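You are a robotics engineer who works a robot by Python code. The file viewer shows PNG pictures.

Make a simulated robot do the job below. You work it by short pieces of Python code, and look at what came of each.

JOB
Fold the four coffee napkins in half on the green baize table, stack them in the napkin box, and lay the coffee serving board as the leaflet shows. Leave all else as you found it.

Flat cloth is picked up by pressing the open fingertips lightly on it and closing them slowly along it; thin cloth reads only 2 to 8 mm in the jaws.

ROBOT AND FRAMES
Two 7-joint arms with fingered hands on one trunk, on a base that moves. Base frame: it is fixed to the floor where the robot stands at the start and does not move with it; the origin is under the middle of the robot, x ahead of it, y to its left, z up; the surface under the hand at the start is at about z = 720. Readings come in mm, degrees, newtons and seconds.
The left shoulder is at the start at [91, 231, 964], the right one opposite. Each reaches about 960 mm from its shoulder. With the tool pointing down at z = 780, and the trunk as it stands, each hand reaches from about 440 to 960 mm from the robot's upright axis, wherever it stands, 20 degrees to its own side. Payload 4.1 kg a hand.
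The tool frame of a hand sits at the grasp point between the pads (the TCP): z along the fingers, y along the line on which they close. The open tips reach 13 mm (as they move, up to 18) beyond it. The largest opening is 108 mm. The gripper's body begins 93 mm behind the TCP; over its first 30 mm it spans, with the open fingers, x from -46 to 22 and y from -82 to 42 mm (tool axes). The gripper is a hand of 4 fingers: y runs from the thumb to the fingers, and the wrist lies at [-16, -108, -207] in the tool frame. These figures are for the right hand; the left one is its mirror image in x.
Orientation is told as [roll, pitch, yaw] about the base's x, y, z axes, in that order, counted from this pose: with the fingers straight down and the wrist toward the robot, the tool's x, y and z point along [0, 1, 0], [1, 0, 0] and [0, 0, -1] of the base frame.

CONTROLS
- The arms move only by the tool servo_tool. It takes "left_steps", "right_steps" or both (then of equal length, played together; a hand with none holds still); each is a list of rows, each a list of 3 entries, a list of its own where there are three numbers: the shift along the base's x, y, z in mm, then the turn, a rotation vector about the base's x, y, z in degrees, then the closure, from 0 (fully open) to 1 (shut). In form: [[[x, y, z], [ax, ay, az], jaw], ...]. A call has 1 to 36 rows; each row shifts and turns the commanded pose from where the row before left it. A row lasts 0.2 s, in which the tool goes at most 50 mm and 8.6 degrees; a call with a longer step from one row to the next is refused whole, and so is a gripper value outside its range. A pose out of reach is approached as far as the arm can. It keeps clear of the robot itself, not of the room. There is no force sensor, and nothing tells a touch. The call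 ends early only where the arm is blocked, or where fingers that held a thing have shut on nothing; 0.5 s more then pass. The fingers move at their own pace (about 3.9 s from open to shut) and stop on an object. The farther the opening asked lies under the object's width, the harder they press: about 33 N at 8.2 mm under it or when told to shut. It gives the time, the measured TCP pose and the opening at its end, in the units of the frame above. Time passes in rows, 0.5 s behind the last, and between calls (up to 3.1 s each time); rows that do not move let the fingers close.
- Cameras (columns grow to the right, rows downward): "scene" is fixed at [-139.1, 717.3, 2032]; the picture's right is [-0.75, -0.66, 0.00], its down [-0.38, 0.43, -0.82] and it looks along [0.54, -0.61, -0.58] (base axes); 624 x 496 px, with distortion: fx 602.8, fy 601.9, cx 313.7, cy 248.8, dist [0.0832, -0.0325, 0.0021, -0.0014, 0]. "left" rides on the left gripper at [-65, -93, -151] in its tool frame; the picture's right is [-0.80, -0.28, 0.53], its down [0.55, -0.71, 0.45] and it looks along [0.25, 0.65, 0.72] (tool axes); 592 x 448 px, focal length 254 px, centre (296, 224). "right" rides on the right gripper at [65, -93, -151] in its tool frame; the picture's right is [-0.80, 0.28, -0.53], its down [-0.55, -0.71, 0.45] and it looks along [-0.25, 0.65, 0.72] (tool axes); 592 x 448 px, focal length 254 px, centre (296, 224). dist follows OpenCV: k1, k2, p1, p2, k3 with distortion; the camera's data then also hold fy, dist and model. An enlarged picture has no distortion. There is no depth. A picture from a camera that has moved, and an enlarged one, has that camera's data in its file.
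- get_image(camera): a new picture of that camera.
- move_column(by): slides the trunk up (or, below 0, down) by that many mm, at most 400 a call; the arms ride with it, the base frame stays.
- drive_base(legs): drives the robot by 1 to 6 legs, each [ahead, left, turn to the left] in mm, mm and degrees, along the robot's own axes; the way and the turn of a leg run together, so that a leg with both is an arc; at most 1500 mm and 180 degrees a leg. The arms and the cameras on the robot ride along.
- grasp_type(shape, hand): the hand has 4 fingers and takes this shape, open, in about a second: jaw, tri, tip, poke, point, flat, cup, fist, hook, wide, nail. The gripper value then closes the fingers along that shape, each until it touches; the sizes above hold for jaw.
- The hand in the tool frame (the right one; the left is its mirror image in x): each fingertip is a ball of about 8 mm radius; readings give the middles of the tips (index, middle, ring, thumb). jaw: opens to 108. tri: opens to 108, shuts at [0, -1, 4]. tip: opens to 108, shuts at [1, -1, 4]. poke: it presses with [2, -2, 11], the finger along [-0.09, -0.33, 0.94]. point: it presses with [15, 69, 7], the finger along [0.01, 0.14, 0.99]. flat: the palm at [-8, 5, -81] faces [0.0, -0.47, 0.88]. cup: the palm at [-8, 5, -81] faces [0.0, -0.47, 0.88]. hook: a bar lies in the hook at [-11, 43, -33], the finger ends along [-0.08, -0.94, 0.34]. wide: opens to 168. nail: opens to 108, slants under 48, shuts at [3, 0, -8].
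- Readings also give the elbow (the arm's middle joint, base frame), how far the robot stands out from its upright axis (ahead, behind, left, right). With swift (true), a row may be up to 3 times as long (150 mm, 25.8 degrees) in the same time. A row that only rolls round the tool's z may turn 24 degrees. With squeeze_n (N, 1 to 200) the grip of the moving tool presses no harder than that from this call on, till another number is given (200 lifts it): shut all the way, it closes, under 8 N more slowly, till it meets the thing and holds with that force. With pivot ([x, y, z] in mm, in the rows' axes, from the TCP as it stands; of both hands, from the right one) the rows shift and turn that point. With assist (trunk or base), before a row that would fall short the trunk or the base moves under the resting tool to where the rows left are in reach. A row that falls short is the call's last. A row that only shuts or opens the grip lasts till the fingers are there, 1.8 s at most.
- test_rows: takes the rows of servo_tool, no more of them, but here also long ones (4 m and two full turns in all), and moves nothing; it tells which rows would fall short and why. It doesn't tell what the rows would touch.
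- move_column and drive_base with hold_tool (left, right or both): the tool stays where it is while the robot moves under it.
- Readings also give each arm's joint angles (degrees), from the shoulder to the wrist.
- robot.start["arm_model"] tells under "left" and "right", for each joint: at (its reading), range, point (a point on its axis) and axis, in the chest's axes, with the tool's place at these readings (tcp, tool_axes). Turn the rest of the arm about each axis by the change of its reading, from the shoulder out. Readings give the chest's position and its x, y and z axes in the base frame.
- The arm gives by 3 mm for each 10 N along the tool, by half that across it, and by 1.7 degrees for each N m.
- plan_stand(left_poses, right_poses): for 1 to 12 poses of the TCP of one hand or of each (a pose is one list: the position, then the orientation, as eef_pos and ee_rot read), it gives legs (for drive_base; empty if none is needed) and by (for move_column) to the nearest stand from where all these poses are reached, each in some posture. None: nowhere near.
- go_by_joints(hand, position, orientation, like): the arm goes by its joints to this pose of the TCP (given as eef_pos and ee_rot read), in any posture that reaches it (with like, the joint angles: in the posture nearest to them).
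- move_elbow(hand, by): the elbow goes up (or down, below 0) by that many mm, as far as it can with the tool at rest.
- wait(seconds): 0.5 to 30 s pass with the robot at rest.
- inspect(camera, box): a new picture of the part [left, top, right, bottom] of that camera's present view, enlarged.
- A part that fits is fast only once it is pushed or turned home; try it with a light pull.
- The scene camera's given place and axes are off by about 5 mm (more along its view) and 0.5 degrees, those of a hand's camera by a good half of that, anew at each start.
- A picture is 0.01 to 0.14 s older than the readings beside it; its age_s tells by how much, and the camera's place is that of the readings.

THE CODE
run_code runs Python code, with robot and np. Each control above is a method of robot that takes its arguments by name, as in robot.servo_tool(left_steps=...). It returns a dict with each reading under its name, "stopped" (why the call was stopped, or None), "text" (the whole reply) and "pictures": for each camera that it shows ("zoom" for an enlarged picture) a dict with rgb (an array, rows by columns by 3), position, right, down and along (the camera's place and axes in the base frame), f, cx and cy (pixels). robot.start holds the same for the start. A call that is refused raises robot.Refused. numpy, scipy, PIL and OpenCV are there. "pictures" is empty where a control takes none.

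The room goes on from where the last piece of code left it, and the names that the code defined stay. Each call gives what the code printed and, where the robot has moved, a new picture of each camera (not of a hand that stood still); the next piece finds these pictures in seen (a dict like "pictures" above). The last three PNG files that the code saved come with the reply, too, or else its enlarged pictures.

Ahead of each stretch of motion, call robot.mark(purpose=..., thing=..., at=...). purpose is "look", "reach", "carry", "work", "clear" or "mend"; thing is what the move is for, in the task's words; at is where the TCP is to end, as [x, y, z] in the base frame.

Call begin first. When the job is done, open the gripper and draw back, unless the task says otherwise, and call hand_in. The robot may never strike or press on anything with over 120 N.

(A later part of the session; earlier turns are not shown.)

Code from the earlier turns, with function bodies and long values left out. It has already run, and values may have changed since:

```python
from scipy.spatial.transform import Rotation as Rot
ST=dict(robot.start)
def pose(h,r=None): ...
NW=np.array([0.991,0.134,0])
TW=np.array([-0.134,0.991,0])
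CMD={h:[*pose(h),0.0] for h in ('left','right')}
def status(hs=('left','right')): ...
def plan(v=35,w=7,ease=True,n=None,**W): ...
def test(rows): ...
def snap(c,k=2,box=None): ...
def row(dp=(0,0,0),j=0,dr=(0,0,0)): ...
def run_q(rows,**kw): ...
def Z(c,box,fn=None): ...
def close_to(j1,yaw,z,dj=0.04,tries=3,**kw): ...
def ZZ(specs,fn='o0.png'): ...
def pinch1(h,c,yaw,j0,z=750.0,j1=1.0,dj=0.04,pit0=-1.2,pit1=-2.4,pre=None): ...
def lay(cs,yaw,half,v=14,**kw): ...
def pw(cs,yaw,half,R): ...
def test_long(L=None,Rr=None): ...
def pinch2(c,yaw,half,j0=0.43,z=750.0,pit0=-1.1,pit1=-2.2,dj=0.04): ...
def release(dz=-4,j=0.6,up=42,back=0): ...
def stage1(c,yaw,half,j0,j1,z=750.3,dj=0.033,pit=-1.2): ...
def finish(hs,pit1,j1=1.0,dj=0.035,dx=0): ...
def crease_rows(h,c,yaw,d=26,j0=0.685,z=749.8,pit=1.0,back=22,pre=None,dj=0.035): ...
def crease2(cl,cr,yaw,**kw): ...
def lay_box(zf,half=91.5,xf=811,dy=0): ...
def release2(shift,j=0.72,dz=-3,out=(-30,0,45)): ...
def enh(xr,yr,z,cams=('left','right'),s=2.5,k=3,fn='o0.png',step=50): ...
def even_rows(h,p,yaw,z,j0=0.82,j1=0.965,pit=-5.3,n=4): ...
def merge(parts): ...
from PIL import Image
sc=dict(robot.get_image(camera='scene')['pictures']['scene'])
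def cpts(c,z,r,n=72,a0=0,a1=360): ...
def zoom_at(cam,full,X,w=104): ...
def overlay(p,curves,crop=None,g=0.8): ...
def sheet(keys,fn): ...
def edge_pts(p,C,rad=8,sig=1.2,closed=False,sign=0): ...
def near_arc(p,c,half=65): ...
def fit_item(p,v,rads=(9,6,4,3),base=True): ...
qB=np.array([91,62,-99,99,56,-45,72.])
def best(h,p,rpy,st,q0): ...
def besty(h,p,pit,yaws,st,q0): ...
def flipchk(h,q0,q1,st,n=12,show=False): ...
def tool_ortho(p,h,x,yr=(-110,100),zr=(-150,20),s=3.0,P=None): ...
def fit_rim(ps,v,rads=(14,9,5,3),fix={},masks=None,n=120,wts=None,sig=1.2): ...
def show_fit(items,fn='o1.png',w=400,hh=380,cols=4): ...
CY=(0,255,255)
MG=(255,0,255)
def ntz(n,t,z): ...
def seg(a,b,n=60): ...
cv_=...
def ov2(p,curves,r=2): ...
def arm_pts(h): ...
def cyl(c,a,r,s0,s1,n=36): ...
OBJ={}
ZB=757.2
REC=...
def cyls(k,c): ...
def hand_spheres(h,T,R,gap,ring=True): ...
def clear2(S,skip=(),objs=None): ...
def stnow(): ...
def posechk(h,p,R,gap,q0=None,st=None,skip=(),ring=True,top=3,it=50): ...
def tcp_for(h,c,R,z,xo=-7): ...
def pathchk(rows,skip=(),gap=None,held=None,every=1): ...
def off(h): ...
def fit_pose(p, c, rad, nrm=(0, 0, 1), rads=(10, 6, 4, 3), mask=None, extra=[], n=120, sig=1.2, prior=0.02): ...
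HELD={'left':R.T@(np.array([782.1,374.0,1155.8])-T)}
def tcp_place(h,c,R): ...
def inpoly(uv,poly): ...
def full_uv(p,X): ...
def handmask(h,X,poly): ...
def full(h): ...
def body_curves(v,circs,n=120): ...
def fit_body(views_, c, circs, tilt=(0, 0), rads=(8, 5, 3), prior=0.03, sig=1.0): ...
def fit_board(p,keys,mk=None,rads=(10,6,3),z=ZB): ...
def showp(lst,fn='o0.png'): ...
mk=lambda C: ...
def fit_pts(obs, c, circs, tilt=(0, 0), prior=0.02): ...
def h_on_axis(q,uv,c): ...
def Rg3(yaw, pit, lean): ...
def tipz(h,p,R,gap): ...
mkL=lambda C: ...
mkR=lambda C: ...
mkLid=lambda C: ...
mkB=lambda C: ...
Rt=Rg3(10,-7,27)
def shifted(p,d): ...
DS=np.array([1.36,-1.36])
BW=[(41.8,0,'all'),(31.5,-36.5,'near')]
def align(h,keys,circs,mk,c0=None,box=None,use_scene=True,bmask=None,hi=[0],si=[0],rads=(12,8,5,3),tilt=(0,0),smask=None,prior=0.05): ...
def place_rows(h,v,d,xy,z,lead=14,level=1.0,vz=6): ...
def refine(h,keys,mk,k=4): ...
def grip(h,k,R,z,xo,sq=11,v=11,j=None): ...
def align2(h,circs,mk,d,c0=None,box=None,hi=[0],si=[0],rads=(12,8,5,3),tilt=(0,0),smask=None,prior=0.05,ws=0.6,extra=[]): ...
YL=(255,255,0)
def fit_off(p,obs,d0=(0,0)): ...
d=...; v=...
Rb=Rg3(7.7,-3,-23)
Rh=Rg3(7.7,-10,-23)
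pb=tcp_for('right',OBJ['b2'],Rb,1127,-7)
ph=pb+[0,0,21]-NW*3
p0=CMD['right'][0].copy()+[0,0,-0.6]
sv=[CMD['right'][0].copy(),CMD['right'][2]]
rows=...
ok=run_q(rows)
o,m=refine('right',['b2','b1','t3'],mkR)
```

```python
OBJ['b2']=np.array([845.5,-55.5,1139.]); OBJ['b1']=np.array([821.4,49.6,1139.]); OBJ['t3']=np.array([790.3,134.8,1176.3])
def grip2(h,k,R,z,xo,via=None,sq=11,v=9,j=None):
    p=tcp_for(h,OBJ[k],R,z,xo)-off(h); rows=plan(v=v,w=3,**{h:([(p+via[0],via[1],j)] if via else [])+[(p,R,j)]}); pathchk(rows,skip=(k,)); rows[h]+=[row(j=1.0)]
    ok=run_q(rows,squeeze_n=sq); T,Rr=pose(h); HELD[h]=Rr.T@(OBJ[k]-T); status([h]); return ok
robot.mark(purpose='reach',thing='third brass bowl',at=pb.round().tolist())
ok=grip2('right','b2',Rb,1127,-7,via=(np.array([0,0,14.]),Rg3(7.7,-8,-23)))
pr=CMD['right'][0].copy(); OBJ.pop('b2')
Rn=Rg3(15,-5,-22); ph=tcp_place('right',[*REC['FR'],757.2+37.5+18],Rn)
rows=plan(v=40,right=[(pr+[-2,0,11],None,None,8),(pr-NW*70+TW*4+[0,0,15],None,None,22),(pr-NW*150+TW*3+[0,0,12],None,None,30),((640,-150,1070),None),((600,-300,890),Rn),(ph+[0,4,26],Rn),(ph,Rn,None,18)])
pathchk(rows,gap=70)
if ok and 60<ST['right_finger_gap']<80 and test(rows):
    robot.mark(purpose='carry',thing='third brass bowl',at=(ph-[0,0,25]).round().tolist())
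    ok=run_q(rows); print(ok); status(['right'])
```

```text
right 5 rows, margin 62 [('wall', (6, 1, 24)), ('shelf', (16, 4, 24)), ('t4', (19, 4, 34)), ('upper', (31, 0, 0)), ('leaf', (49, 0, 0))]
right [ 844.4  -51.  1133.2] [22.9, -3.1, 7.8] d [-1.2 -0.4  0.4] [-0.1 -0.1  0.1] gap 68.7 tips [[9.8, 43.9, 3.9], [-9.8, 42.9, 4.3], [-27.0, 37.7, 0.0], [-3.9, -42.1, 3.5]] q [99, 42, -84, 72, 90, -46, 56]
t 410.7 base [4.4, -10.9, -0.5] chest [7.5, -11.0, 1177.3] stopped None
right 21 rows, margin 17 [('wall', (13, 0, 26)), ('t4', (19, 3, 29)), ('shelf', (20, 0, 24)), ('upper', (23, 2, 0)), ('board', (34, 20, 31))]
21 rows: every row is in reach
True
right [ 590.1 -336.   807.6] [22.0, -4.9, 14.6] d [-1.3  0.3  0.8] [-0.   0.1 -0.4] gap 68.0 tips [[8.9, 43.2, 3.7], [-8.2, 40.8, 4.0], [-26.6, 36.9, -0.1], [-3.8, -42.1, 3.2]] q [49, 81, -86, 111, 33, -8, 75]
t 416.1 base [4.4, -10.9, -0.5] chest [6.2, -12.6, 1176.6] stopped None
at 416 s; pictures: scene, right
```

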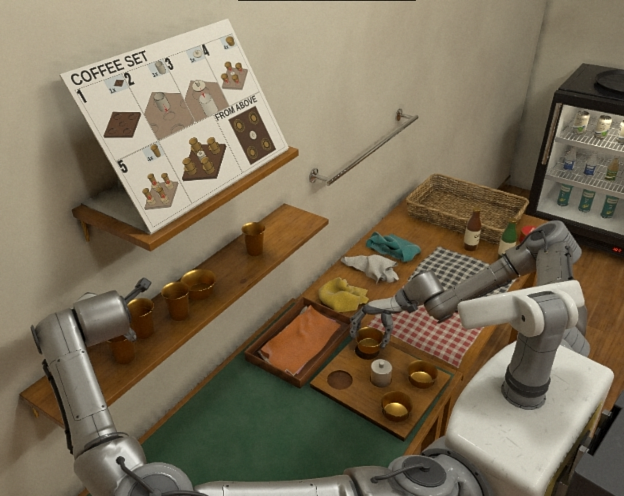

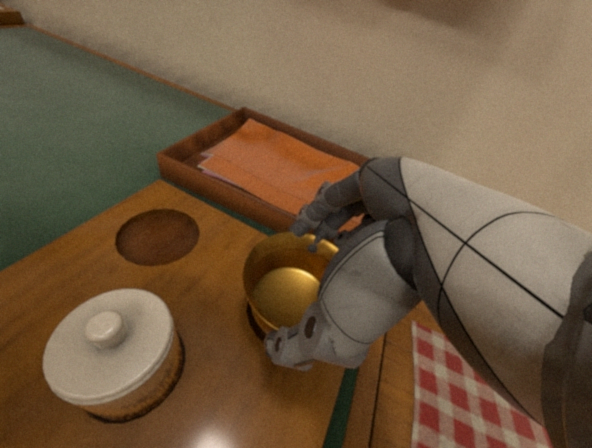

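```python
full('right'); m=snap('right',3); d,e,_=fit_board(m,['FL'],None); print(d,e)
v,foot,d=align2('right',BW,mkB,d,si=[0,1],extra=[(cpts(REC['FR'],ZB,35.85,50),YL)]); print(REC['FR']-foot[:2])
```

```text
[-0.10760897 -0.14949036] 0.1
body [ 589.9 -342.4  814.3    1.4    0.3] 0.102 foot [ 589.  -342.5  777.8] in tool [-3.2 -1.4 -8.7]
[3.80691939 1.94537003]
at 416 s; pictures: o0.png
```

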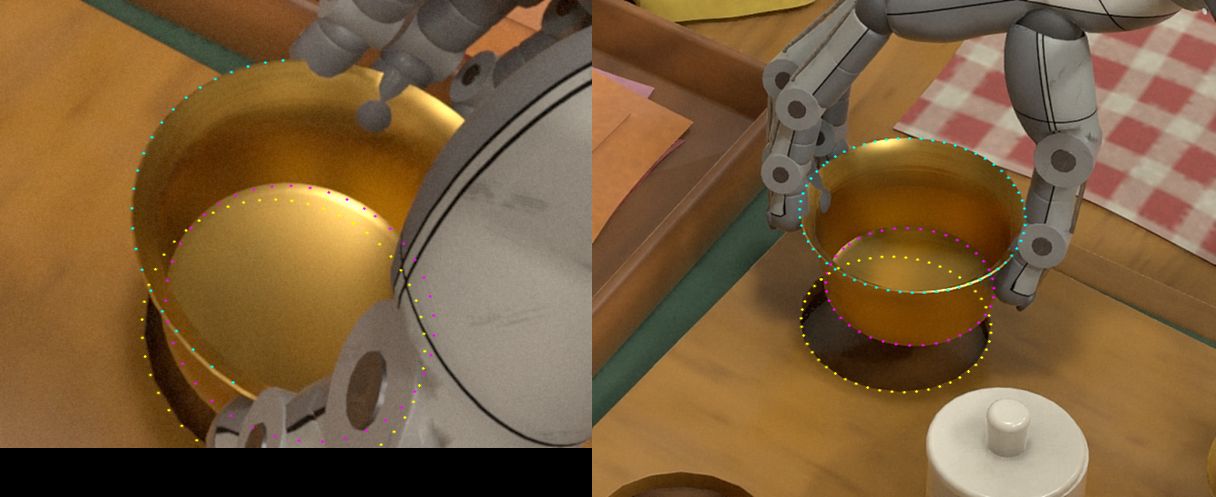

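```python
rows,p=place_rows('right',v,d,REC['FR']+[0.4,0],786.6,level=0.8)
ok=run_q(rows); status(['right'])
v,foot,d=align2('right',BW,mkB,d,c0=np.r_[REC['FR']+d,787.5],rads=(8,5,3),extra=[(cpts(REC['FR'],ZB,35.85,50),YL)])
OBJ['bFR']=np.r_[REC['FR'],787.3]
Rb=Rg3(7.7,-3,-23); Rh=Rg3(7.7,-10,-23); pb=tcp_for('right',OBJ['b1'],Rb,1127,-7); ph=pb+[0,0,22]-NW*1.5
p0=CMD['right'][0].copy(); CMD['right'][2]=0.12
rows=plan(v=40,right=[(p0+[0,0,32],None,0.12,14),((600,-240,910),Rg3(12,-7,-22)),((615,-70,1050),Rg3(9,-9,-23)),((655,10,1137),Rh,0.13),((740,38,1159),Rh,0.13),(ph,Rh,0.13,18)])
pathchk(rows); CMD['right'][2]=1.0; test(rows)
```

```text
right [ 593.5 -334.3  780.5] [22.2, -6.1, 15.1] d [-1.3  0.2  1.3] [0.3 0.1 0.1] gap 68.3 tips [[8.9, 43.2, 3.7], [-8.2, 40.8, 4.0], [-26.6, 36.9, -0.1], [-4.0, -41.5, 3.1]] q [43, 78, -82, 107, 30, -7, 74]
t 417.8 base [4.4, -10.9, -0.5] chest [5.8, -12.4, 1176.7] stopped None
body [ 593.3 -340.6  787.4   -0.3    0.6] 0.067 foot [ 593.5 -341.   750.9] in tool [-3.  -1.3 -8.8]
right 23 rows, margin 13 [('bFR', (2, 1, 31)), ('b1', (6, 22, 31)), ('board', (8, 0, 31)), ('wall', (17, 22, 24)), ('nbox', (18, 0, 24))]
23 rows: every row is in reach
at 418 s; pictures: scene, right, o0.png
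```

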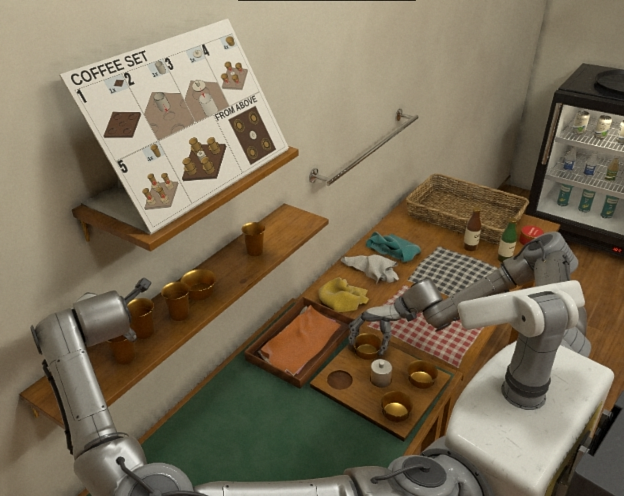

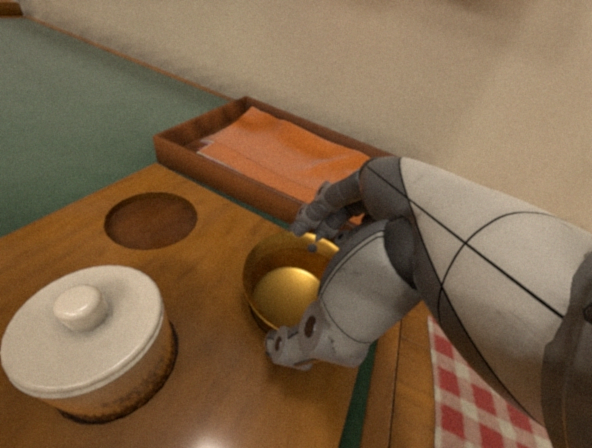

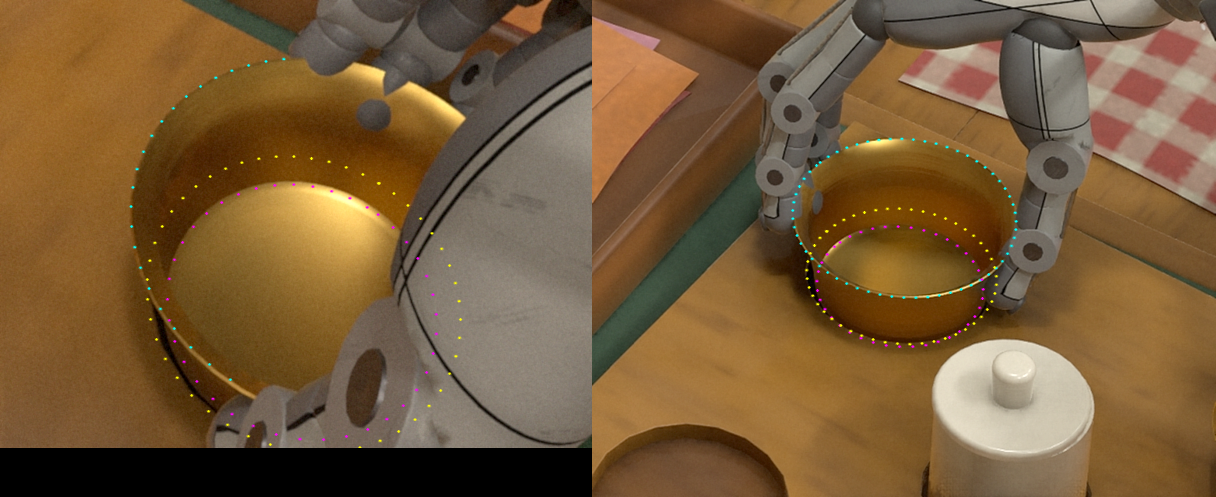

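```python
robot.mark(purpose='clear',thing='third brass bowl',at=(p0+[0,0,32]).round().tolist())
ok=run_q({'right':[row(j=0.07)]}); CMD['right'][2]=0.07; print(ok,ST['right_finger_gap']); p0=CMD['right'][0].copy()
rows=plan(v=40,right=[(p0+[-1,0,32],None,0.07,14),((600,-240,910),Rg3(12,-7,-22)),((615,-70,1050),Rg3(9,-9,-23)),((655,10,1137),Rh,0.13),((740,38,1159),Rh,0.13),(ph,Rh,0.13,18)])
robot.mark(purpose='reach',thing='fourth brass bowl',at=pb.round().tolist())
ok=run_q(rows); print(ok); status(['right'])
o,m=refine('right',['b1','t3','t2'],mkR)
```

```text
True 101.3
True
right [ 817.4   54.  1156.5] [23.0, -10.0, 7.5] d [-1.5 -0.2  1.1] [ 0.   0.  -0.2] gap 94.2 tips [[7.8, 54.1, 3.2], [-10.2, 53.3, 4.8], [-27.3, 56.3, -0.3], [-5.5, -55.3, 3.1]] q [95, 35, -74, 79, 66, -51, 74]
t 425.0 base [4.4, -10.9, -0.5] chest [7.3, -10.7, 1177.6] stopped None
b1 [ 821.4   49.6 1139. ] -> [ 821.4   49.5 1139. ] [0.11] free z [ 821.9   49.8 1138.4] 0.049
t3 [ 790.3  134.8 1176.3] -> [ 790.2  135.  1176.3] [0.04] free z [ 790.2  135.1 1176.3] 0.044
t2 [ 804.   223.6 1176.4] -> [ 802.8  221.1 1176.4] [0.13] free z [ 803.   221.6 1176. ] 0.046
at 425 s; pictures: scene, right, o1.png
```

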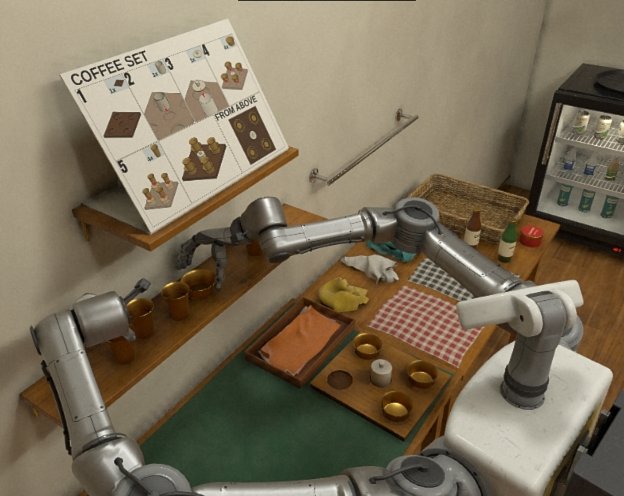

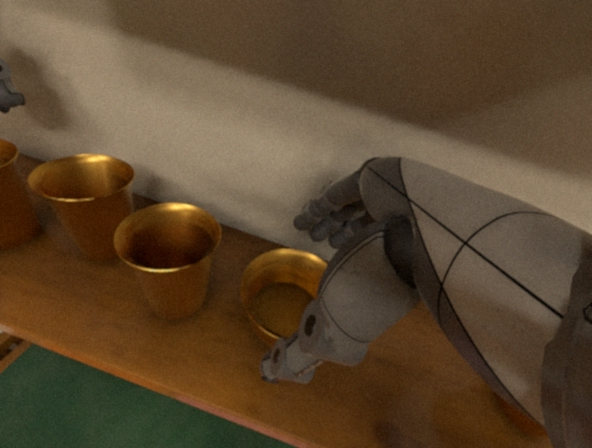

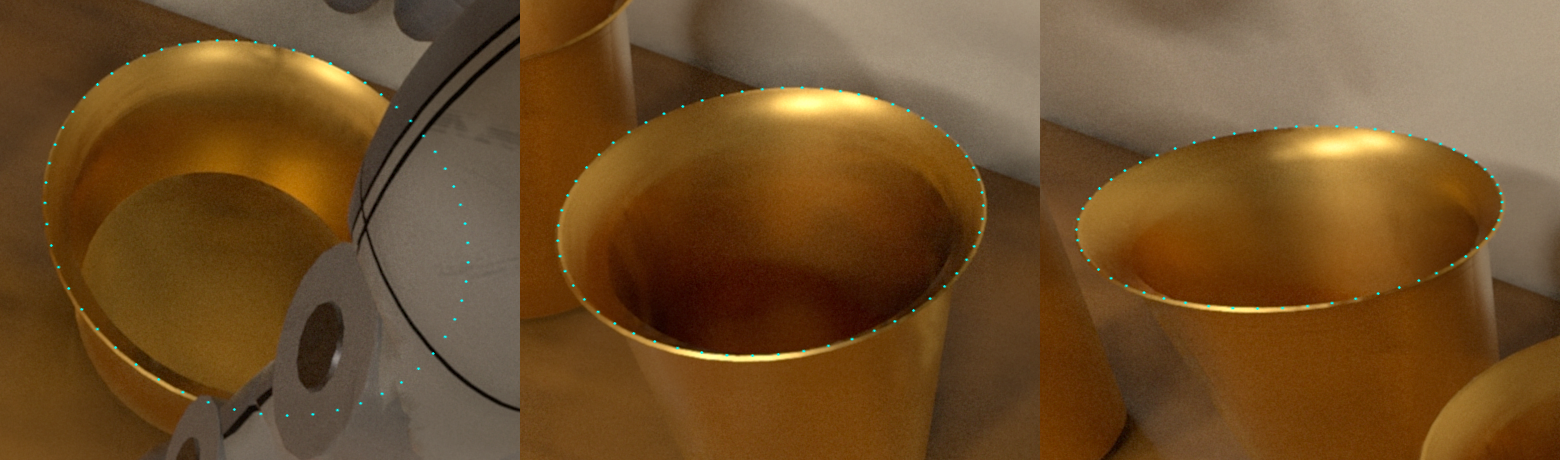

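```python
mkL2=lambda C:handmask('left',C,[(0,236),(198,156),(238,168),(238,222),(256,243),(275,272),(281,303),(298,320),(325,330),(330,360),(295,375),(232,364),(60,448),(0,448)])
o,m=refine('left',['t1','t2','t3'],mkL2); OBJ['t1'][:2]=o['t1'][:2]; T2L=o['t2'].copy()
assert np.linalg.norm(o['t1'][:2]-[770.9,295.2])<4
pR=tcp_for('right',OBJ['b1'],Rb,1127,-7)-off('right'); pL=tcp_for('left',OBJ['t1'],Rt,1156.5,-4)-off('left'); print(tipz('left',pL,Rt,50))
rows=plan(v=11,w=3,right=[(pR+[0,0,14],Rg3(7.7,-8,-23)),(pR,Rb)],left=[(pL+[0,2,24],Rt),(pL,Rt)]); pathchk(rows,skip=('b1','t1'))
for h in rows: rows[h]+=[row(j=1.0)]
robot.mark(purpose='reach',thing='fourth brass bowl and first tumbler',at=pR.round().tolist())
ok=run_q(rows,squeeze_n=11); status()
for h,k in (('left','t1'),('right','b1')):
    T,Rr=pose(h); HELD[h]=Rr.T@(OBJ[k]-T)
pr=CMD['right'][0].copy(); OBJ.pop('b1')
Rn=Rg3(5,-5,-22); ph=tcp_place('right',[*REC['FL'],757.2+37.5+18],Rn)
rows=plan(v=40,right=[(pr+[-2,0,11],None,None,8),(pr-NW*70-TW*3+[0,0,15],None,None,22),(pr-NW*145-TW*10+[0,0,12],None,None,30),((630,-40,1065),None),((592,-165,890),Rn),(ph+[0,4,26],Rn),(ph,Rn,None,18)])
pathchk(rows,gap=70); test(rows)
```

```text
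t1 [ 770.9  295.2 1176.4] -> [ 771.   295.  1176.4] [0.07] free z [ 770.9  295.  1176.5] 0.04
t2 [ 804.   223.6 1176.4] -> [ 803.9  223.7 1176.4] [0.07] free z [ 804.1  223.6 1176.2] 0.058
t3 [ 790.3  134.8 1176.3] -> [ 791.   137.4 1176.3] [0.06] free z [ 790.2  138.4 1177.5] 0.064
[np.float64(1166.2), np.float64(1157.7), np.float64(1153.1), np.float64(1154.2)]
right 6 rows, margin 53 [('wall', (14, 1, 24)), ('shelf', (15, 5, 24)), ('upper', (31, 0, 0)), ('leaf', (49, 0, 0)), ('t3', (60, 1, 31))]
left 6 rows, margin 28 [('t2', (30, 3, 10)), ('upper', (34, 0, 37)), ('wall', (39, 0, 19)), ('shelf', (43, 5, 31)), ('leaf', (54, 0, 37))]
left [ 770.8  291.6 1162. ] [-27.0, -7.0, 10.1] d [ 0.1 -0.1  0.3] [-0.  -0.   0.1] gap 43.5 tips [[-8.5, 28.2, 4.1], [8.5, 28.5, 3.7], [28.4, 22.8, 0.3], [3.5, -31.9, 3.3]] q [81, 74, -64, 76, -86, 50, -141]
right [ 821.2   54.6 1132.7] [23.2, -3.2, 7.6] d [-0.7  0.   0.4] [ 0.2 -0.2 -0.1] gap 69.7 tips [[8.8, 42.9, 3.6], [-10.1, 40.4, 4.5], [-26.6, 36.4, 0.5], [-5.5, -43.3, 3.0]] q [96, 32, -75, 73, 76, -53, 67]
t 429.4 base [4.4, -10.9, -0.5] chest [7.7, -10.6, 1177.0] stopped None
right 20 rows, margin 14 [('shelf', (20, 0, 24)), ('wall', (22, 0, 26)), ('upper', (23, 2, 0)), ('board', (33, 19, 31)), ('lid', (33, 19, 33))]
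20 rows: every row is in reach
at 429 s; pictures: scene, right, left, o1.png
```

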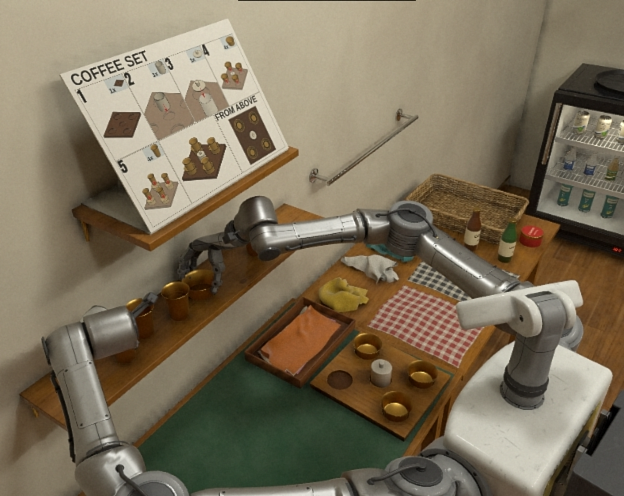

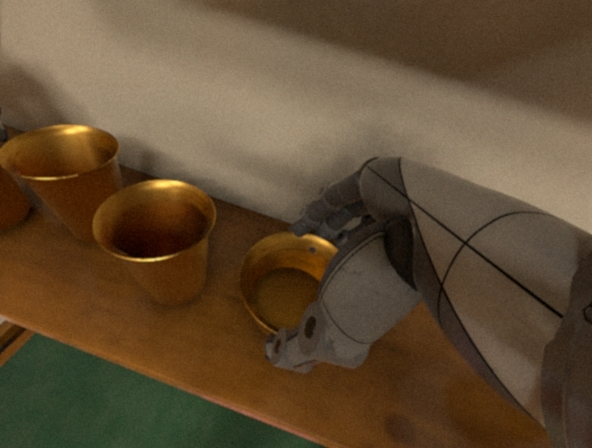

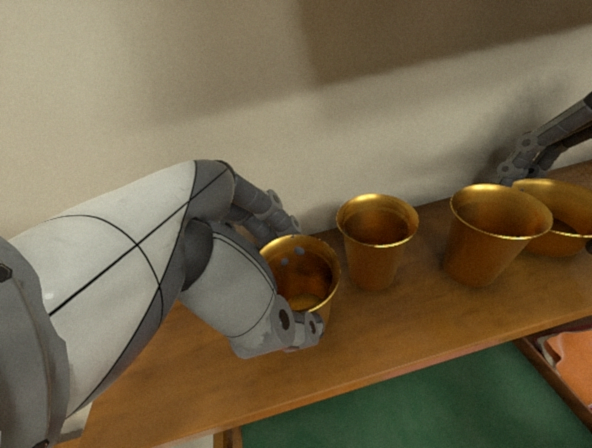

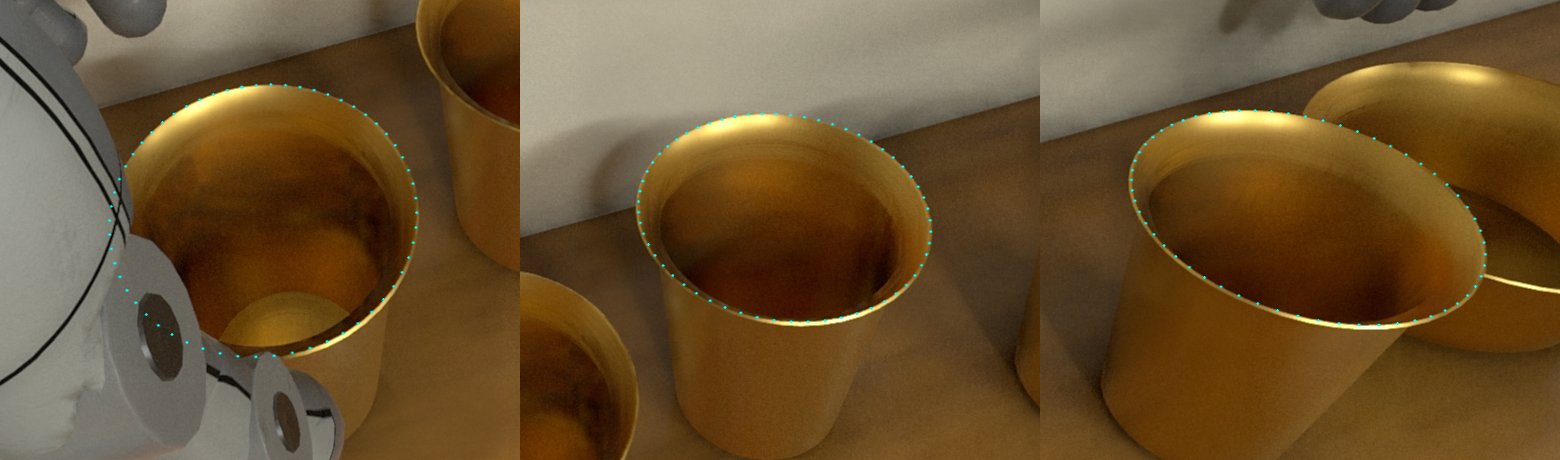

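```python
robot.mark(purpose='carry',thing='fourth brass bowl',at=(ph-[0,0,25]).round().tolist())
ok=run_q(rows); print(ok); status(['right'])
v,foot,d=align2('right',BW,mkB,(0.3,-0.8),si=[0,1],extra=[(cpts(REC['FL'],ZB,35.85,50),YL)]); print(REC['FL']-foot[:2])
```

```text
True
right [ 581.4 -196.   807.2] [22.0, -4.8, 4.9] d [-0.8  0.1  0.9] [-0.   0.2 -0.1] gap 68.7 tips [[8.8, 42.9, 3.6], [-8.5, 40.4, 5.0], [-26.6, 36.4, 0.5], [-5.5, -43.3, 3.0]] q [45, 67, -79, 120, 11, -38, 101]
t 434.6 base [4.4, -10.9, -0.5] chest [6.4, -12.0, 1176.6] stopped None
body [ 578.5 -200.1  813.6   -1.2   -0. ] 0.055 foot [ 579.2 -200.1  777.1] in tool [-1.9 -2.5 -7.9]
[ 2.76950463 -0.87328485]
at 435 s; pictures: scene, right, o0.png
```

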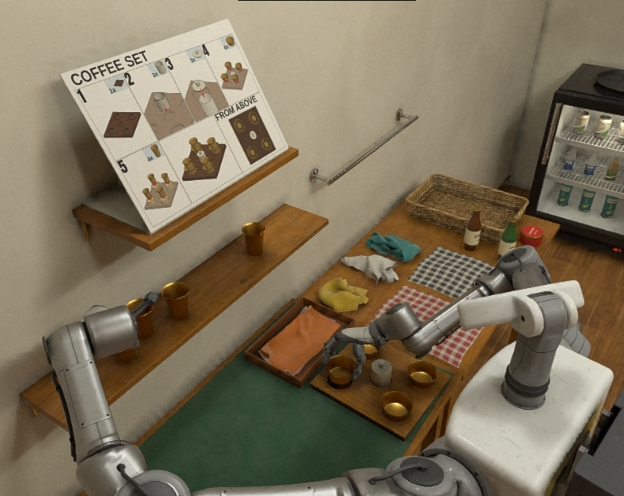

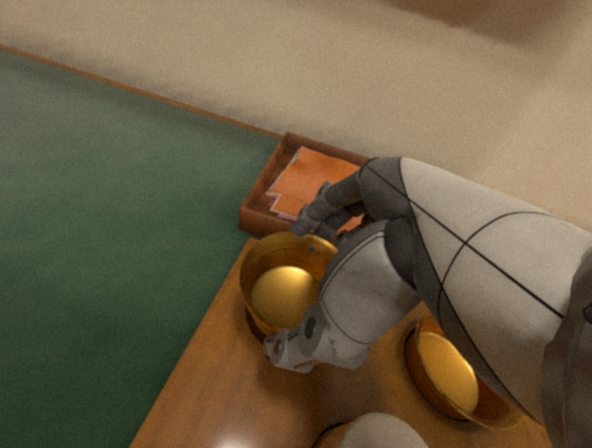

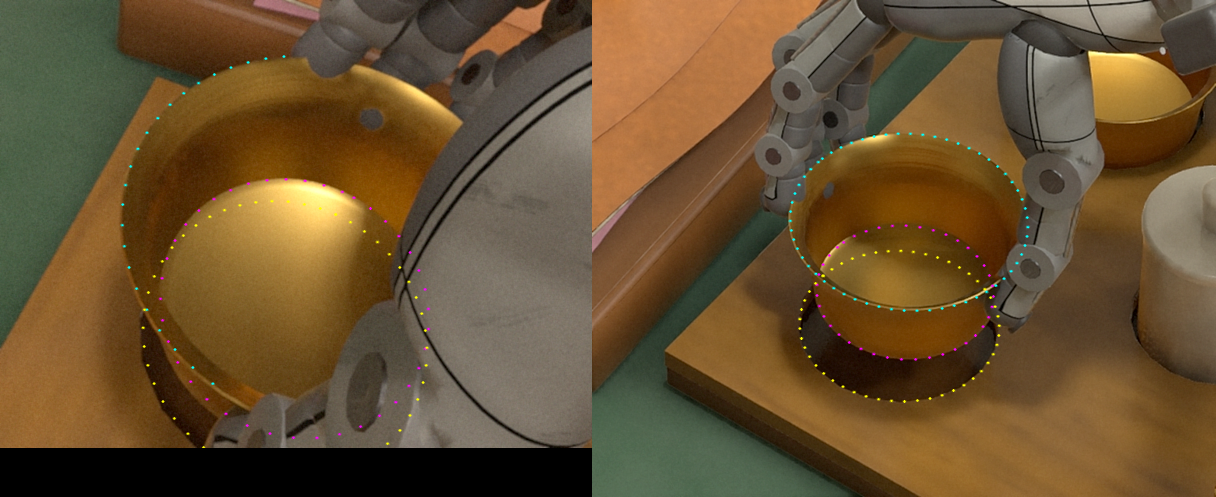

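```python
rows,p=place_rows('right',v,d,REC['FL']+[0.4,0],786.6,level=0.8)
ok=run_q(rows); status(['right'])
v,foot,d=align2('right',BW,mkB,d,c0=np.r_[REC['FL']+d,787.5],rads=(8,5,3),extra=[(cpts(REC['FL'],ZB,35.85,50),YL)])
OBJ['bFL']=np.r_[REC['FL'],787.3]
qLb=np.array([85,2,-84,82,-140,71,-96.])
for k in ('NL','FL'):
    for yaw in (-55,-45,-35,-20):
        R=Rg3(yaw,-7,27); p=tcp_place('left',[*REC[k],826.5],R); q,m,o=posechk('left',p,R,72,qLb,skip=('board','table')); print(k,yaw,m,posechk('left',p+[0,0,55],R,50,q)[1],q.round(0),o[:2])
```

```text
right [ 584.7 -197.1  781.2] [22.1, -4.0, 4.9] d [-1.4 -0.1  1.9] [ 0.   0.  -0.1] gap 69.4 tips [[8.8, 42.9, 3.6], [-9.1, 41.1, 4.3], [-26.6, 36.4, 0.5], [-5.5, -43.3, 3.0]] q [43, 65, -79, 117, 10, -36, 100]
t 436.3 base [4.4, -10.9, -0.5] chest [6.0, -12.0, 1176.7] stopped None
body [ 582.  -200.9  787.8   -0.5    0.5] 0.08 foot [ 582.3 -201.3  751.3] in tool [-1.6 -2.4 -7.9]
NL -55 37 40 [  74.   23.  -90.   99. -127.   25. -119.] [('bNL', 7, 31), ('lid', 25, 26)]
NL -45 23 28 [  63.   23.  -78.  105. -141.   42. -111.] [('bNL', 7, 31), ('lid', 29, 26)]
NL -35 12 17 [  59.   21.  -75.  110. -152.   54.  -99.] [('bNL', 7, 31), ('lid', 33, 19)]
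NL -20 2 9 [  77.   15.  -91.  114. -161.   67.  -59.] [('bNL', 7, 31), ('lid', 33, 10)]
FL -55 -1 -1 [  56.   16.  -60.   64.  -90.   43. -172.] [('bFL', 7, 31), ('nbox', 40, 24)]
FL -45 6 13 [  67.   22.  -80.   72.  -89.   25. -166.] [('bFL', 7, 31), ('nbox', 36, 24)]
FL -35 45 48 [  79.   23.  -93.   78. -118.   18. -116.] [('bFL', 7, 31), ('nbox', 33, 24)]
FL -20 19 24 [  70.   22.  -79.   88. -145.   42.  -93.] [('bFL', 7, 31), ('nbox', 32, 24)]
at 436 s; pictures: scene, right, o0.png
```

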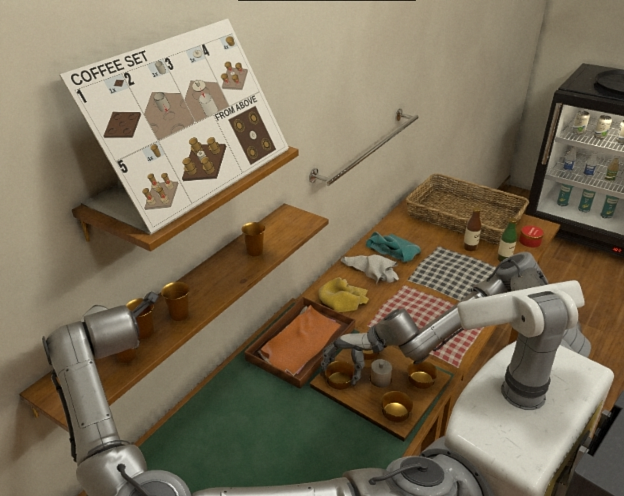

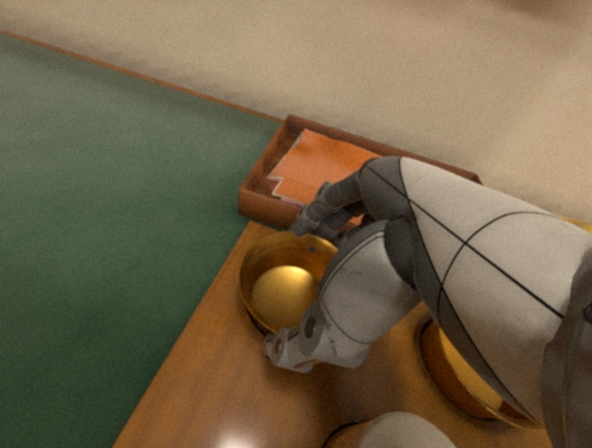

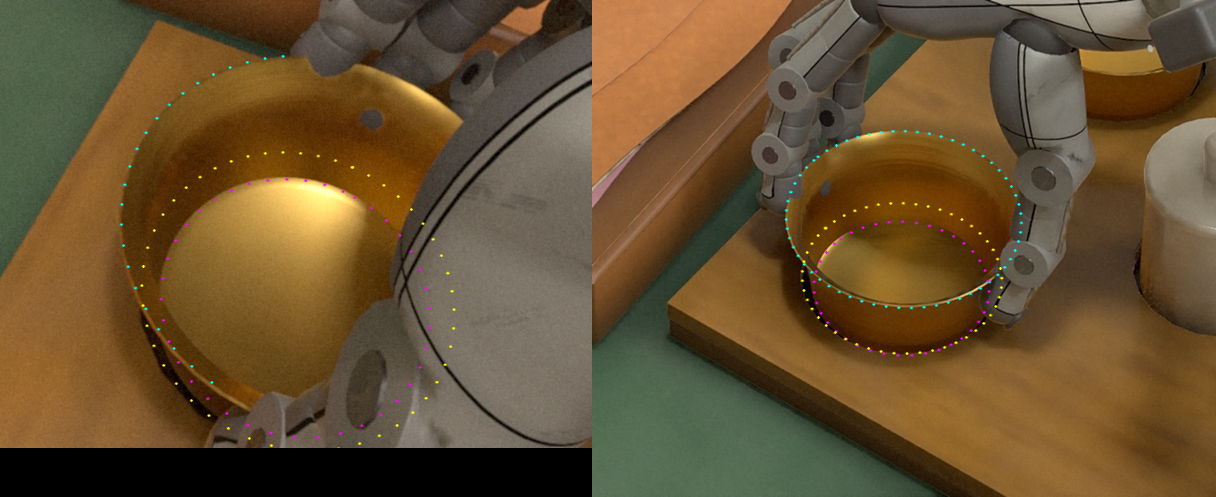

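```python
Rt4=Rg3(7.7,-9,-30); p4=tcp_for('right',OBJ['t4'],Rt4,1156,-4); print(tipz('right',p4,Rt4,50))
p0=CMD['right'][0].copy()+[0,0,0.8]; pl0=CMD['left'][0].copy(); t1pos=OBJ.pop('t1')
Rn=Rg3(-50,-7,27); ph=tcp_place('left',[*REC['NL'],875],Rn)
WL=[(pl0+[-1,0,12],None,None,8),(pl0-NW*60+TW*4+[0,0,17],None,None,22),(pl0-NW*125+TW*4+[0,0,14],None,None,30),((530,70,1030),Rg3(-20,-7,27)),(ph+[22,45,35],Rg3(-46,-7,27)),(ph,Rn,None,18)]
WR=[(p0+[-1,0,30],None,0.07,14),((598,-215,860),None,0.1),((630,-235,1010),Rg3(7,-8,-26),0.2),((700,-215,1175),Rt4,0.28),((785,-172,1197),Rt4,0.3),(p4+[0,0,34],Rt4,0.3,18)]
sv=CMD['right'][0].copy(); CMD['right'][0]=p0; CMD['right'][2]=0.07
rows=plan(v=40,left=WL,right=WR); pathchk({'left':rows['left']},gap=46); pathchk({'right':rows['right']}); CMD['right'][0]=sv; CMD['right'][2]=1.0
if test(rows):
    robot.mark(purpose='clear',thing='fourth brass bowl',at=(p0+[0,0,30]).round().tolist())
    ok=run_q({'right':[row((0,0,0.8),0.07)]}); CMD['right'][2]=0.07; print(ok,ST['right_finger_gap'])
```

```text
[np.float64(1167.6), np.float64(1158.2), np.float64(1152.7), np.float64(1152.8)]
left 29 rows, margin 21 [('t2', (25, 0, 10)), ('shelf', (47, 0, 24)), ('wall', (50, 0, 21)), ('upper', (51, 2, 37)), ('bNL', (56, 28, 24))]
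right 29 rows, margin 18 [('bFL', (5, 0, 31)), ('t4', (6, 24, 24)), ('nbox', (10, 0, 17)), ('board', (12, 0, 31)), ('lid', (19, 0, 33))]
29 rows: every row is in reach
True 100.6
at 438 s; pictures: scene, right
```

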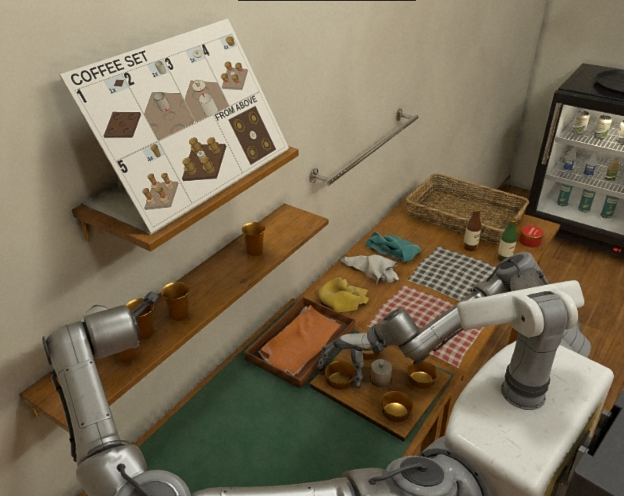

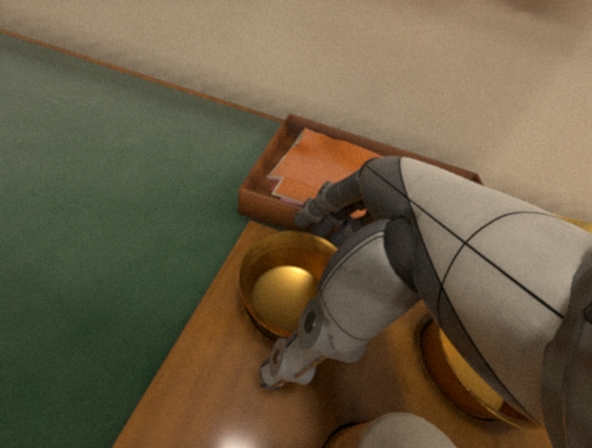

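```python
p0=CMD['right'][0].copy()
WR=[(p0+[-1,0,30],None,0.07,14),((598,-215,860),None,0.1),((630,-235,1010),Rg3(7,-8,-26),0.2),((695,-215,1182),Rt4,0.28),((780,-172,1203),Rt4,0.3),(p4+[0,0,37],Rt4,0.3,18)]
rows=plan(v=40,left=WL,right=WR); pathchk({'right':rows['right']})
if test(rows):
    robot.mark(purpose='carry',thing='first brass tumbler',at=(ph-[0,0,48]).round().tolist())
    ok=run_q(rows); print(ok); status()
TB=[(30.4,0,'all'),(20.5,-74,'near')]
POLYT=[(0,236),(198,156),(238,168),(285,205),(303,232),(262,245),(275,272),(281,303),(298,309),(323,314),(328,346),(300,357),(238,364),(60,448),(0,448)]
mkT=lambda C:handmask('left',C,POLYT)
v,foot,d=align2('left',TB,mkT,(1.1,1.6),box=[235,220,385,334],ws=0,extra=[(cpts(REC['NL'],787.5,41.8,50),YL)]); print(REC['NL']-foot[:2])
```

```text
right 29 rows, margin 18 [('bFL', (5, 0, 31)), ('nbox', (10, 0, 17)), ('t4', (10, 28, 31)), ('board', (12, 0, 31)), ('lid', (19, 0, 33))]
29 rows: every row is in reach
True
left [ 398.9 -215.9  861.6] [-27.0, -6.8, -50.0] d [-0.5  0.2  1. ] [0.2 0.1 0. ] gap 41.8 tips [[-8.3, 28.1, 5.3], [8.8, 28.6, 4.7], [28.4, 22.8, 0.3], [3.6, -32.3, 3.5]] q [70, 25, -78, 107, -130, 40, -117]
right [ 839.  -151.6 1199.6] [30.3, -9.1, 7.6] d [-1.2  0.4  1.2] [ 0.3 -0.1 -0.1] gap 77.5 tips [[9.2, 44.5, 5.2], [-9.8, 46.0, 3.0], [-26.7, 46.1, 0.0], [-4.6, -45.5, 3.1]] q [97, 55, -79, 77, 99, -41, 45]
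t 444.7 base [4.4, -10.9, -0.5] chest [7.0, -13.4, 1177.0] stopped None
body [ 401.5 -221.3  870.6   -0.4   -3.4] 0.081 foot [ 402.1 -216.9  796.7] in tool [-3.4  6.4 -7.6]
[0.32254365 2.2869167 ]
at 445 s; pictures: scene, right, left, o0.png
```

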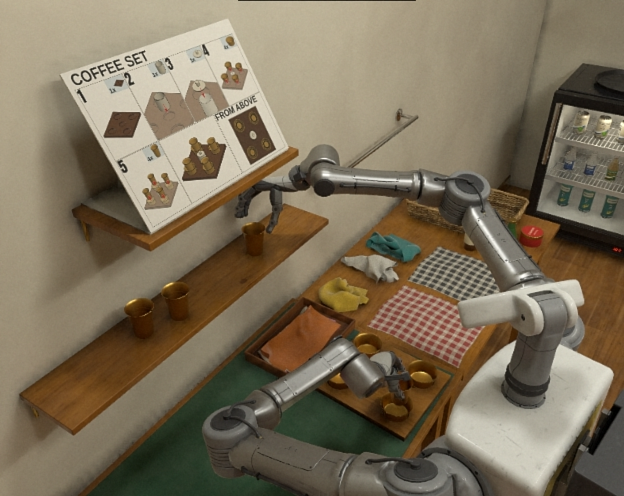

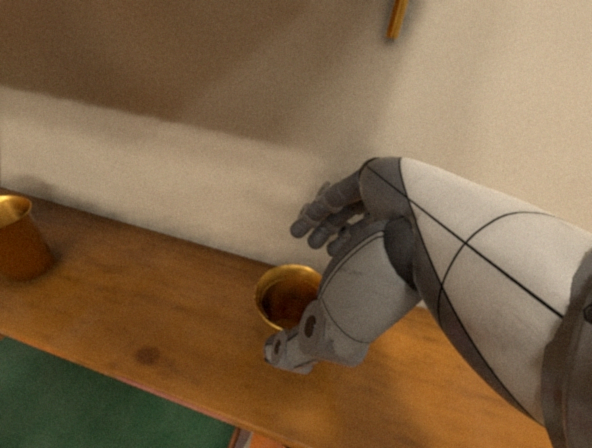

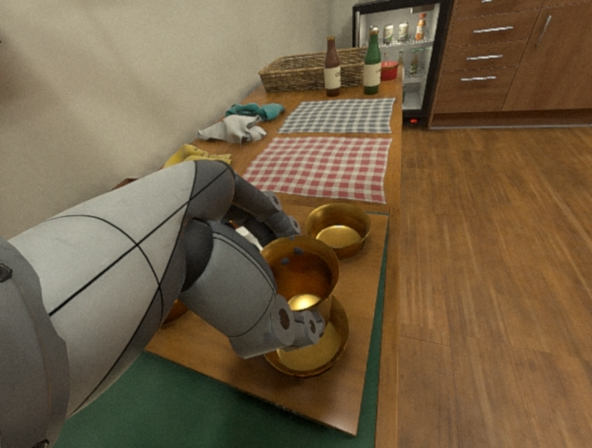

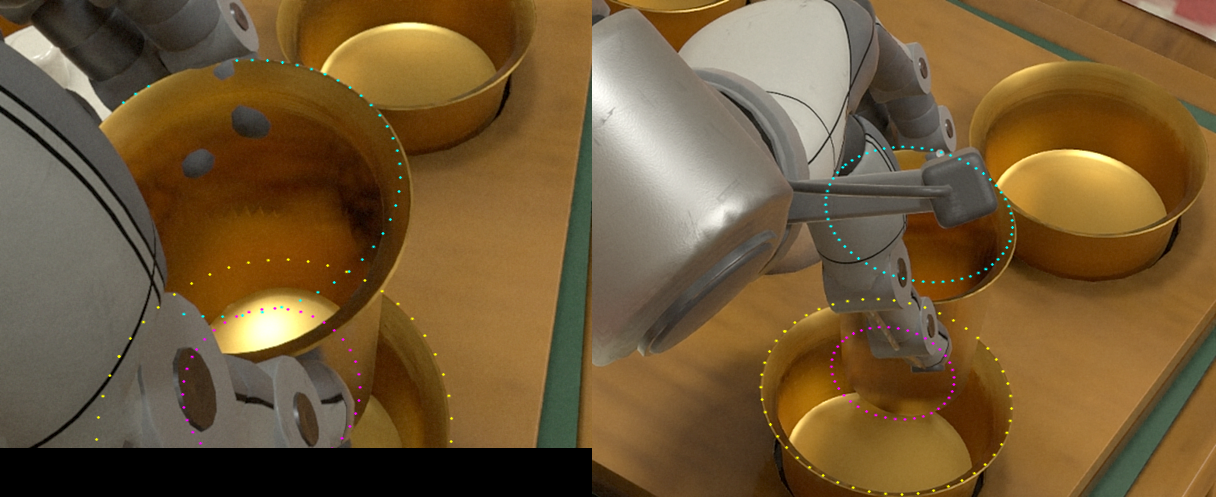

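```python
T,R=pose('left'); c0=T+R@HELD['left']; d=np.array([1.1,1.6])
zh=shifted(Z('left',[235,220,385,334]),d); ps=shifted(zoom_at('scene',sc,c0-[0,0,15],w=80),DS)
TB=[(30.4,0,'all'),(20.5,-74,'near'),(20,-73.3,'all')]
rp=[(102,122),(135,92),(180,68),(280,60),(320,72),(360,98),(392,130),(409,170),(411,215),(402,255),(382,292),(350,322),(310,346),(270,358),(235,361)]
v,e=fit_pts([(zh,0,rp),(ps,0,[(343,301),(370,298),(398,284),(417,262),(424,238),(420,215)])],c0,TB); print(v.round(1),e)
v,e=fit_pts([(zh,0,rp),(zh,2,[(213,322),(240,298),(280,289),(315,295),(340,310)]),(ps,0,[(343,301),(370,298),(398,284),(417,262),(424,238),(420,215)])],v[:3],TB,tilt=v[3:]); print(v.round(1),e)
Cs=body_curves(v,TB); print('foot',Cs[1][:-1].mean(0).round(1),'in tool',(R.T@(v[:3]+np.r_[d,0]-T)).round(1))
showp([(zh,[(Cs[0][::2],CY),(Cs[2][::3],MG)]),(ps,[(Cs[0][::2],CY),(Cs[1][::3],MG)])])
```

```text
[ 397.  -215.4  874.    -6.7    3.1] 0.6
[ 396.5 -214.3  875.    -3.3    3.5] 0.86
foot [ 400.8 -218.8  801.3] in tool [ -5.3  -1.7 -12.7]
at 445 s; pictures: o0.png
```

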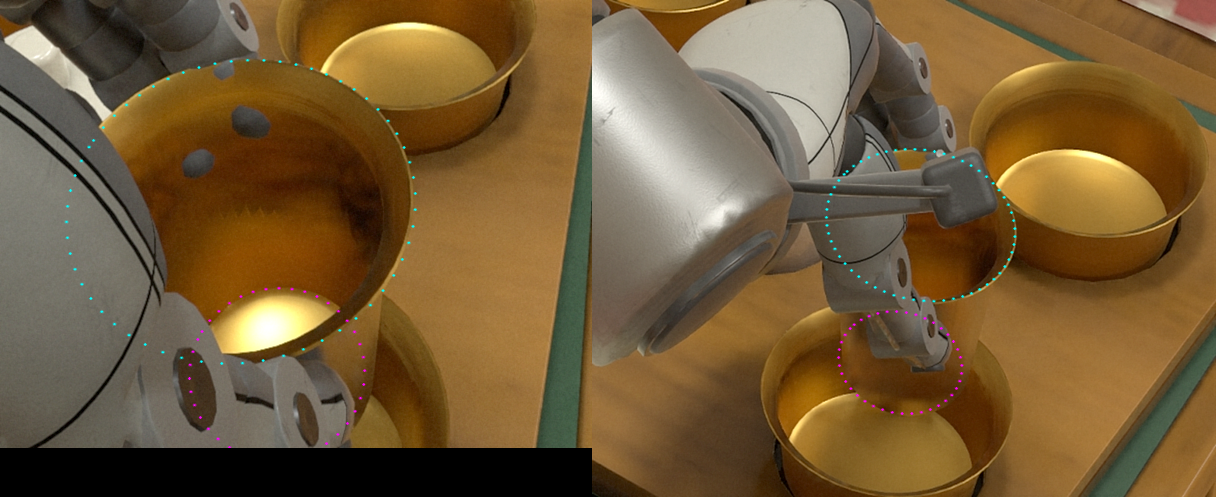

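```python
def tips_after(h,rows):
    p,R=CMD[h][0].copy(),CMD[h][1].copy()
    for dp,dr,j in rows[h]: p=p+dp; R=Rot.from_rotvec(np.radians(dr)).as_matrix()@R
    return (p+np.array(ST[h+'_fingertips'])@R.T)[:,2].round(1)
rows,p=place_rows('left',v,d,REC['NL'],825.6,lead=22,vz=7); print(tips_after('left',rows),len(rows['left']))
if test(rows):
    ok=run_q(rows); status(['left'])
zh=shifted(Z('left',[235,220,385,334]),d); ps=shifted(zoom_at('scene',sc,[*REC['NL'],800],w=80),DS)
vv=np.r_[REC['NL'],826.3,0,0]; Cs=body_curves(vv,TB)
showp([(zh,[(Cs[0][::2],CY),(Cs[2][::3],MG)]),(ps,[(Cs[0][::2],CY),(Cs[1][::3],MG)])])
```

```text
[811.1 803.8 798.5 804.9] 9
9 rows: every row is in reach
left [ 404.  -216.4  813. ] [-27.2, -2.0, -50.1] d [-0.5 -0.8  2.1] [ 0.2  0.  -0.1] gap 42.2 tips [[-8.3, 28.1, 5.3], [8.8, 28.6, 4.7], [28.4, 22.8, 0.3], [3.6, -32.3, 3.5]] q [70, 22, -83, 99, -125, 36, -121]
t 446.8 base [4.4, -10.9, -0.5] chest [6.6, -13.5, 1177.1] stopped None
at 447 s; pictures: scene, left, o0.png
```

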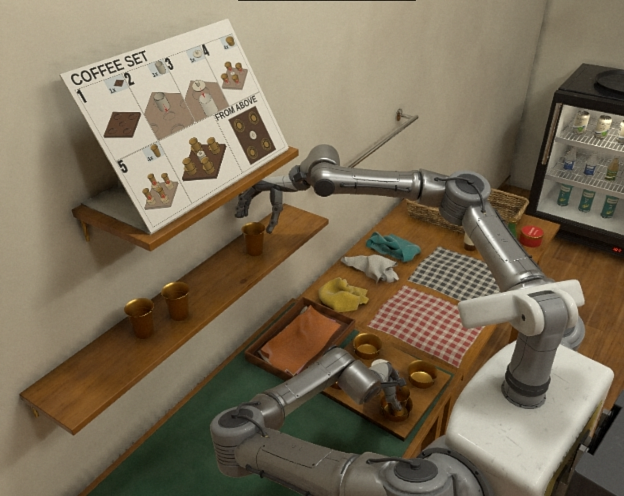

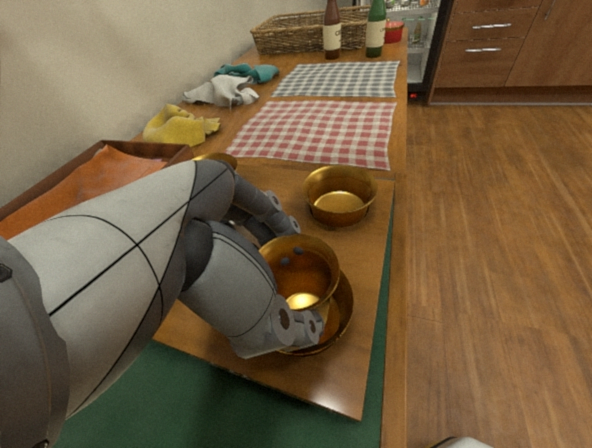

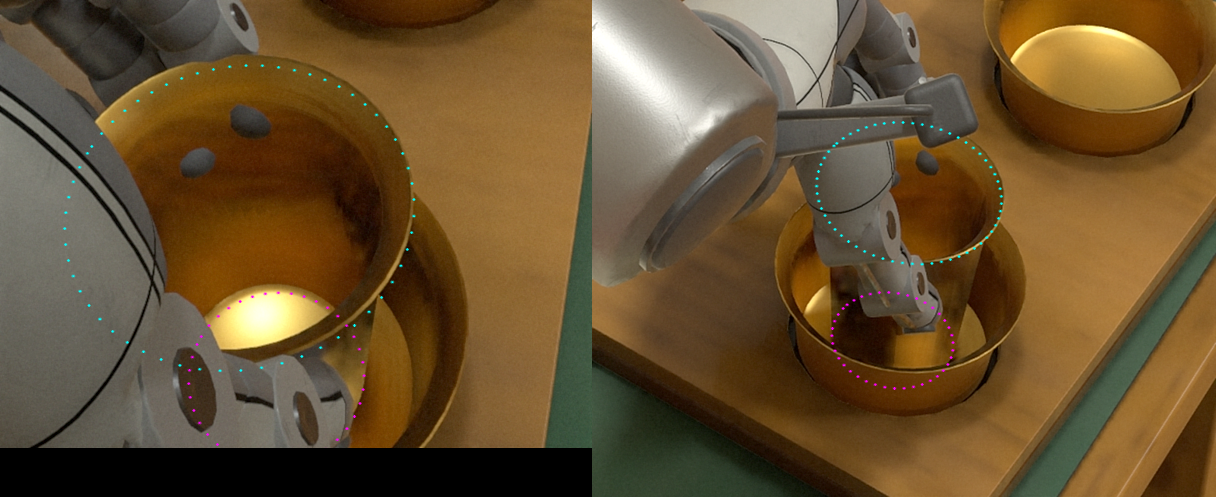

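```python
o,m=refine('right',['t4'],mkR); assert np.linalg.norm(o['t4'][:2]-OBJ['t4'][:2])<4; OBJ['t4'][:2]=o['t4'][:2]
Rg4=Rg3(7.7,-5,-30); pR=tcp_for('right',OBJ['t4'],Rg4,1157,-4)-off('right'); print(tipz('right',pR,Rg4,50))
rows=plan(v=11,w=3,right=[(pR+[0,0,20],Rg3(7.7,-7,-30)),(pR,Rg4)]); pathchk(rows,skip=('t4',)); n=len(rows['right'])
rows['right']+=[row(j=1.0)]; rows['left']=[row(j=1.0)]*(n-1)+[row((0,0,0.8),1.0),row(j=0.27)]
robot.mark(purpose='reach',thing='second brass tumbler',at=pR.round().tolist())
ok=run_q(rows,squeeze_n=11); print(ok); status()
T,Rr=pose('right'); HELD['right']=Rr.T@(OBJ['t4']-T)
```

```text
t4 [ 841.2 -153.3 1176.4] -> [ 841.  -153.5 1176.4] [0.1] free z [ 841.  -153.5 1176.4] 0.078
[np.float64(1165.0), np.float64(1155.5), np.float64(1150.0), np.float64(1154.7)]
right 5 rows, margin 64 [('wall', (28, 1, 26)), ('upper', (30, 0, 37)), ('shelf', (42, 4, 24)), ('leaf', (48, 0, 37)), ('brR', (76, 0, 37))]
True
left [ 404.2 -215.8  812.1] [-27.2, -2.0, -50.1] d [-0.3 -0.2  0.4] [ 0.2  0.  -0.1] gap 78.9 tips [[-8.3, 46.6, 3.8], [9.4, 46.6, 3.6], [28.7, 46.8, 0.4], [4.9, -46.6, 3.5]] q [69, 22, -83, 100, -125, 36, -121]
right [ 840.7 -152.1 1161.2] [30.0, -5.2, 7.7] d [-1.1  0.2  0.2] [ 0.  -0.2 -0. ] gap 44.2 tips [[9.3, 28.5, 4.2], [-10.2, 29.3, 3.6], [-26.8, 22.3, -0.1], [-3.2, -32.1, 3.4]] q [95, 54, -78, 75, 100, -43, 44]
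t 450.2 base [4.4, -10.9, -0.5] chest [7.2, -13.6, 1177.0] stopped None
at 450 s; pictures: scene, right, left, o1.png
```

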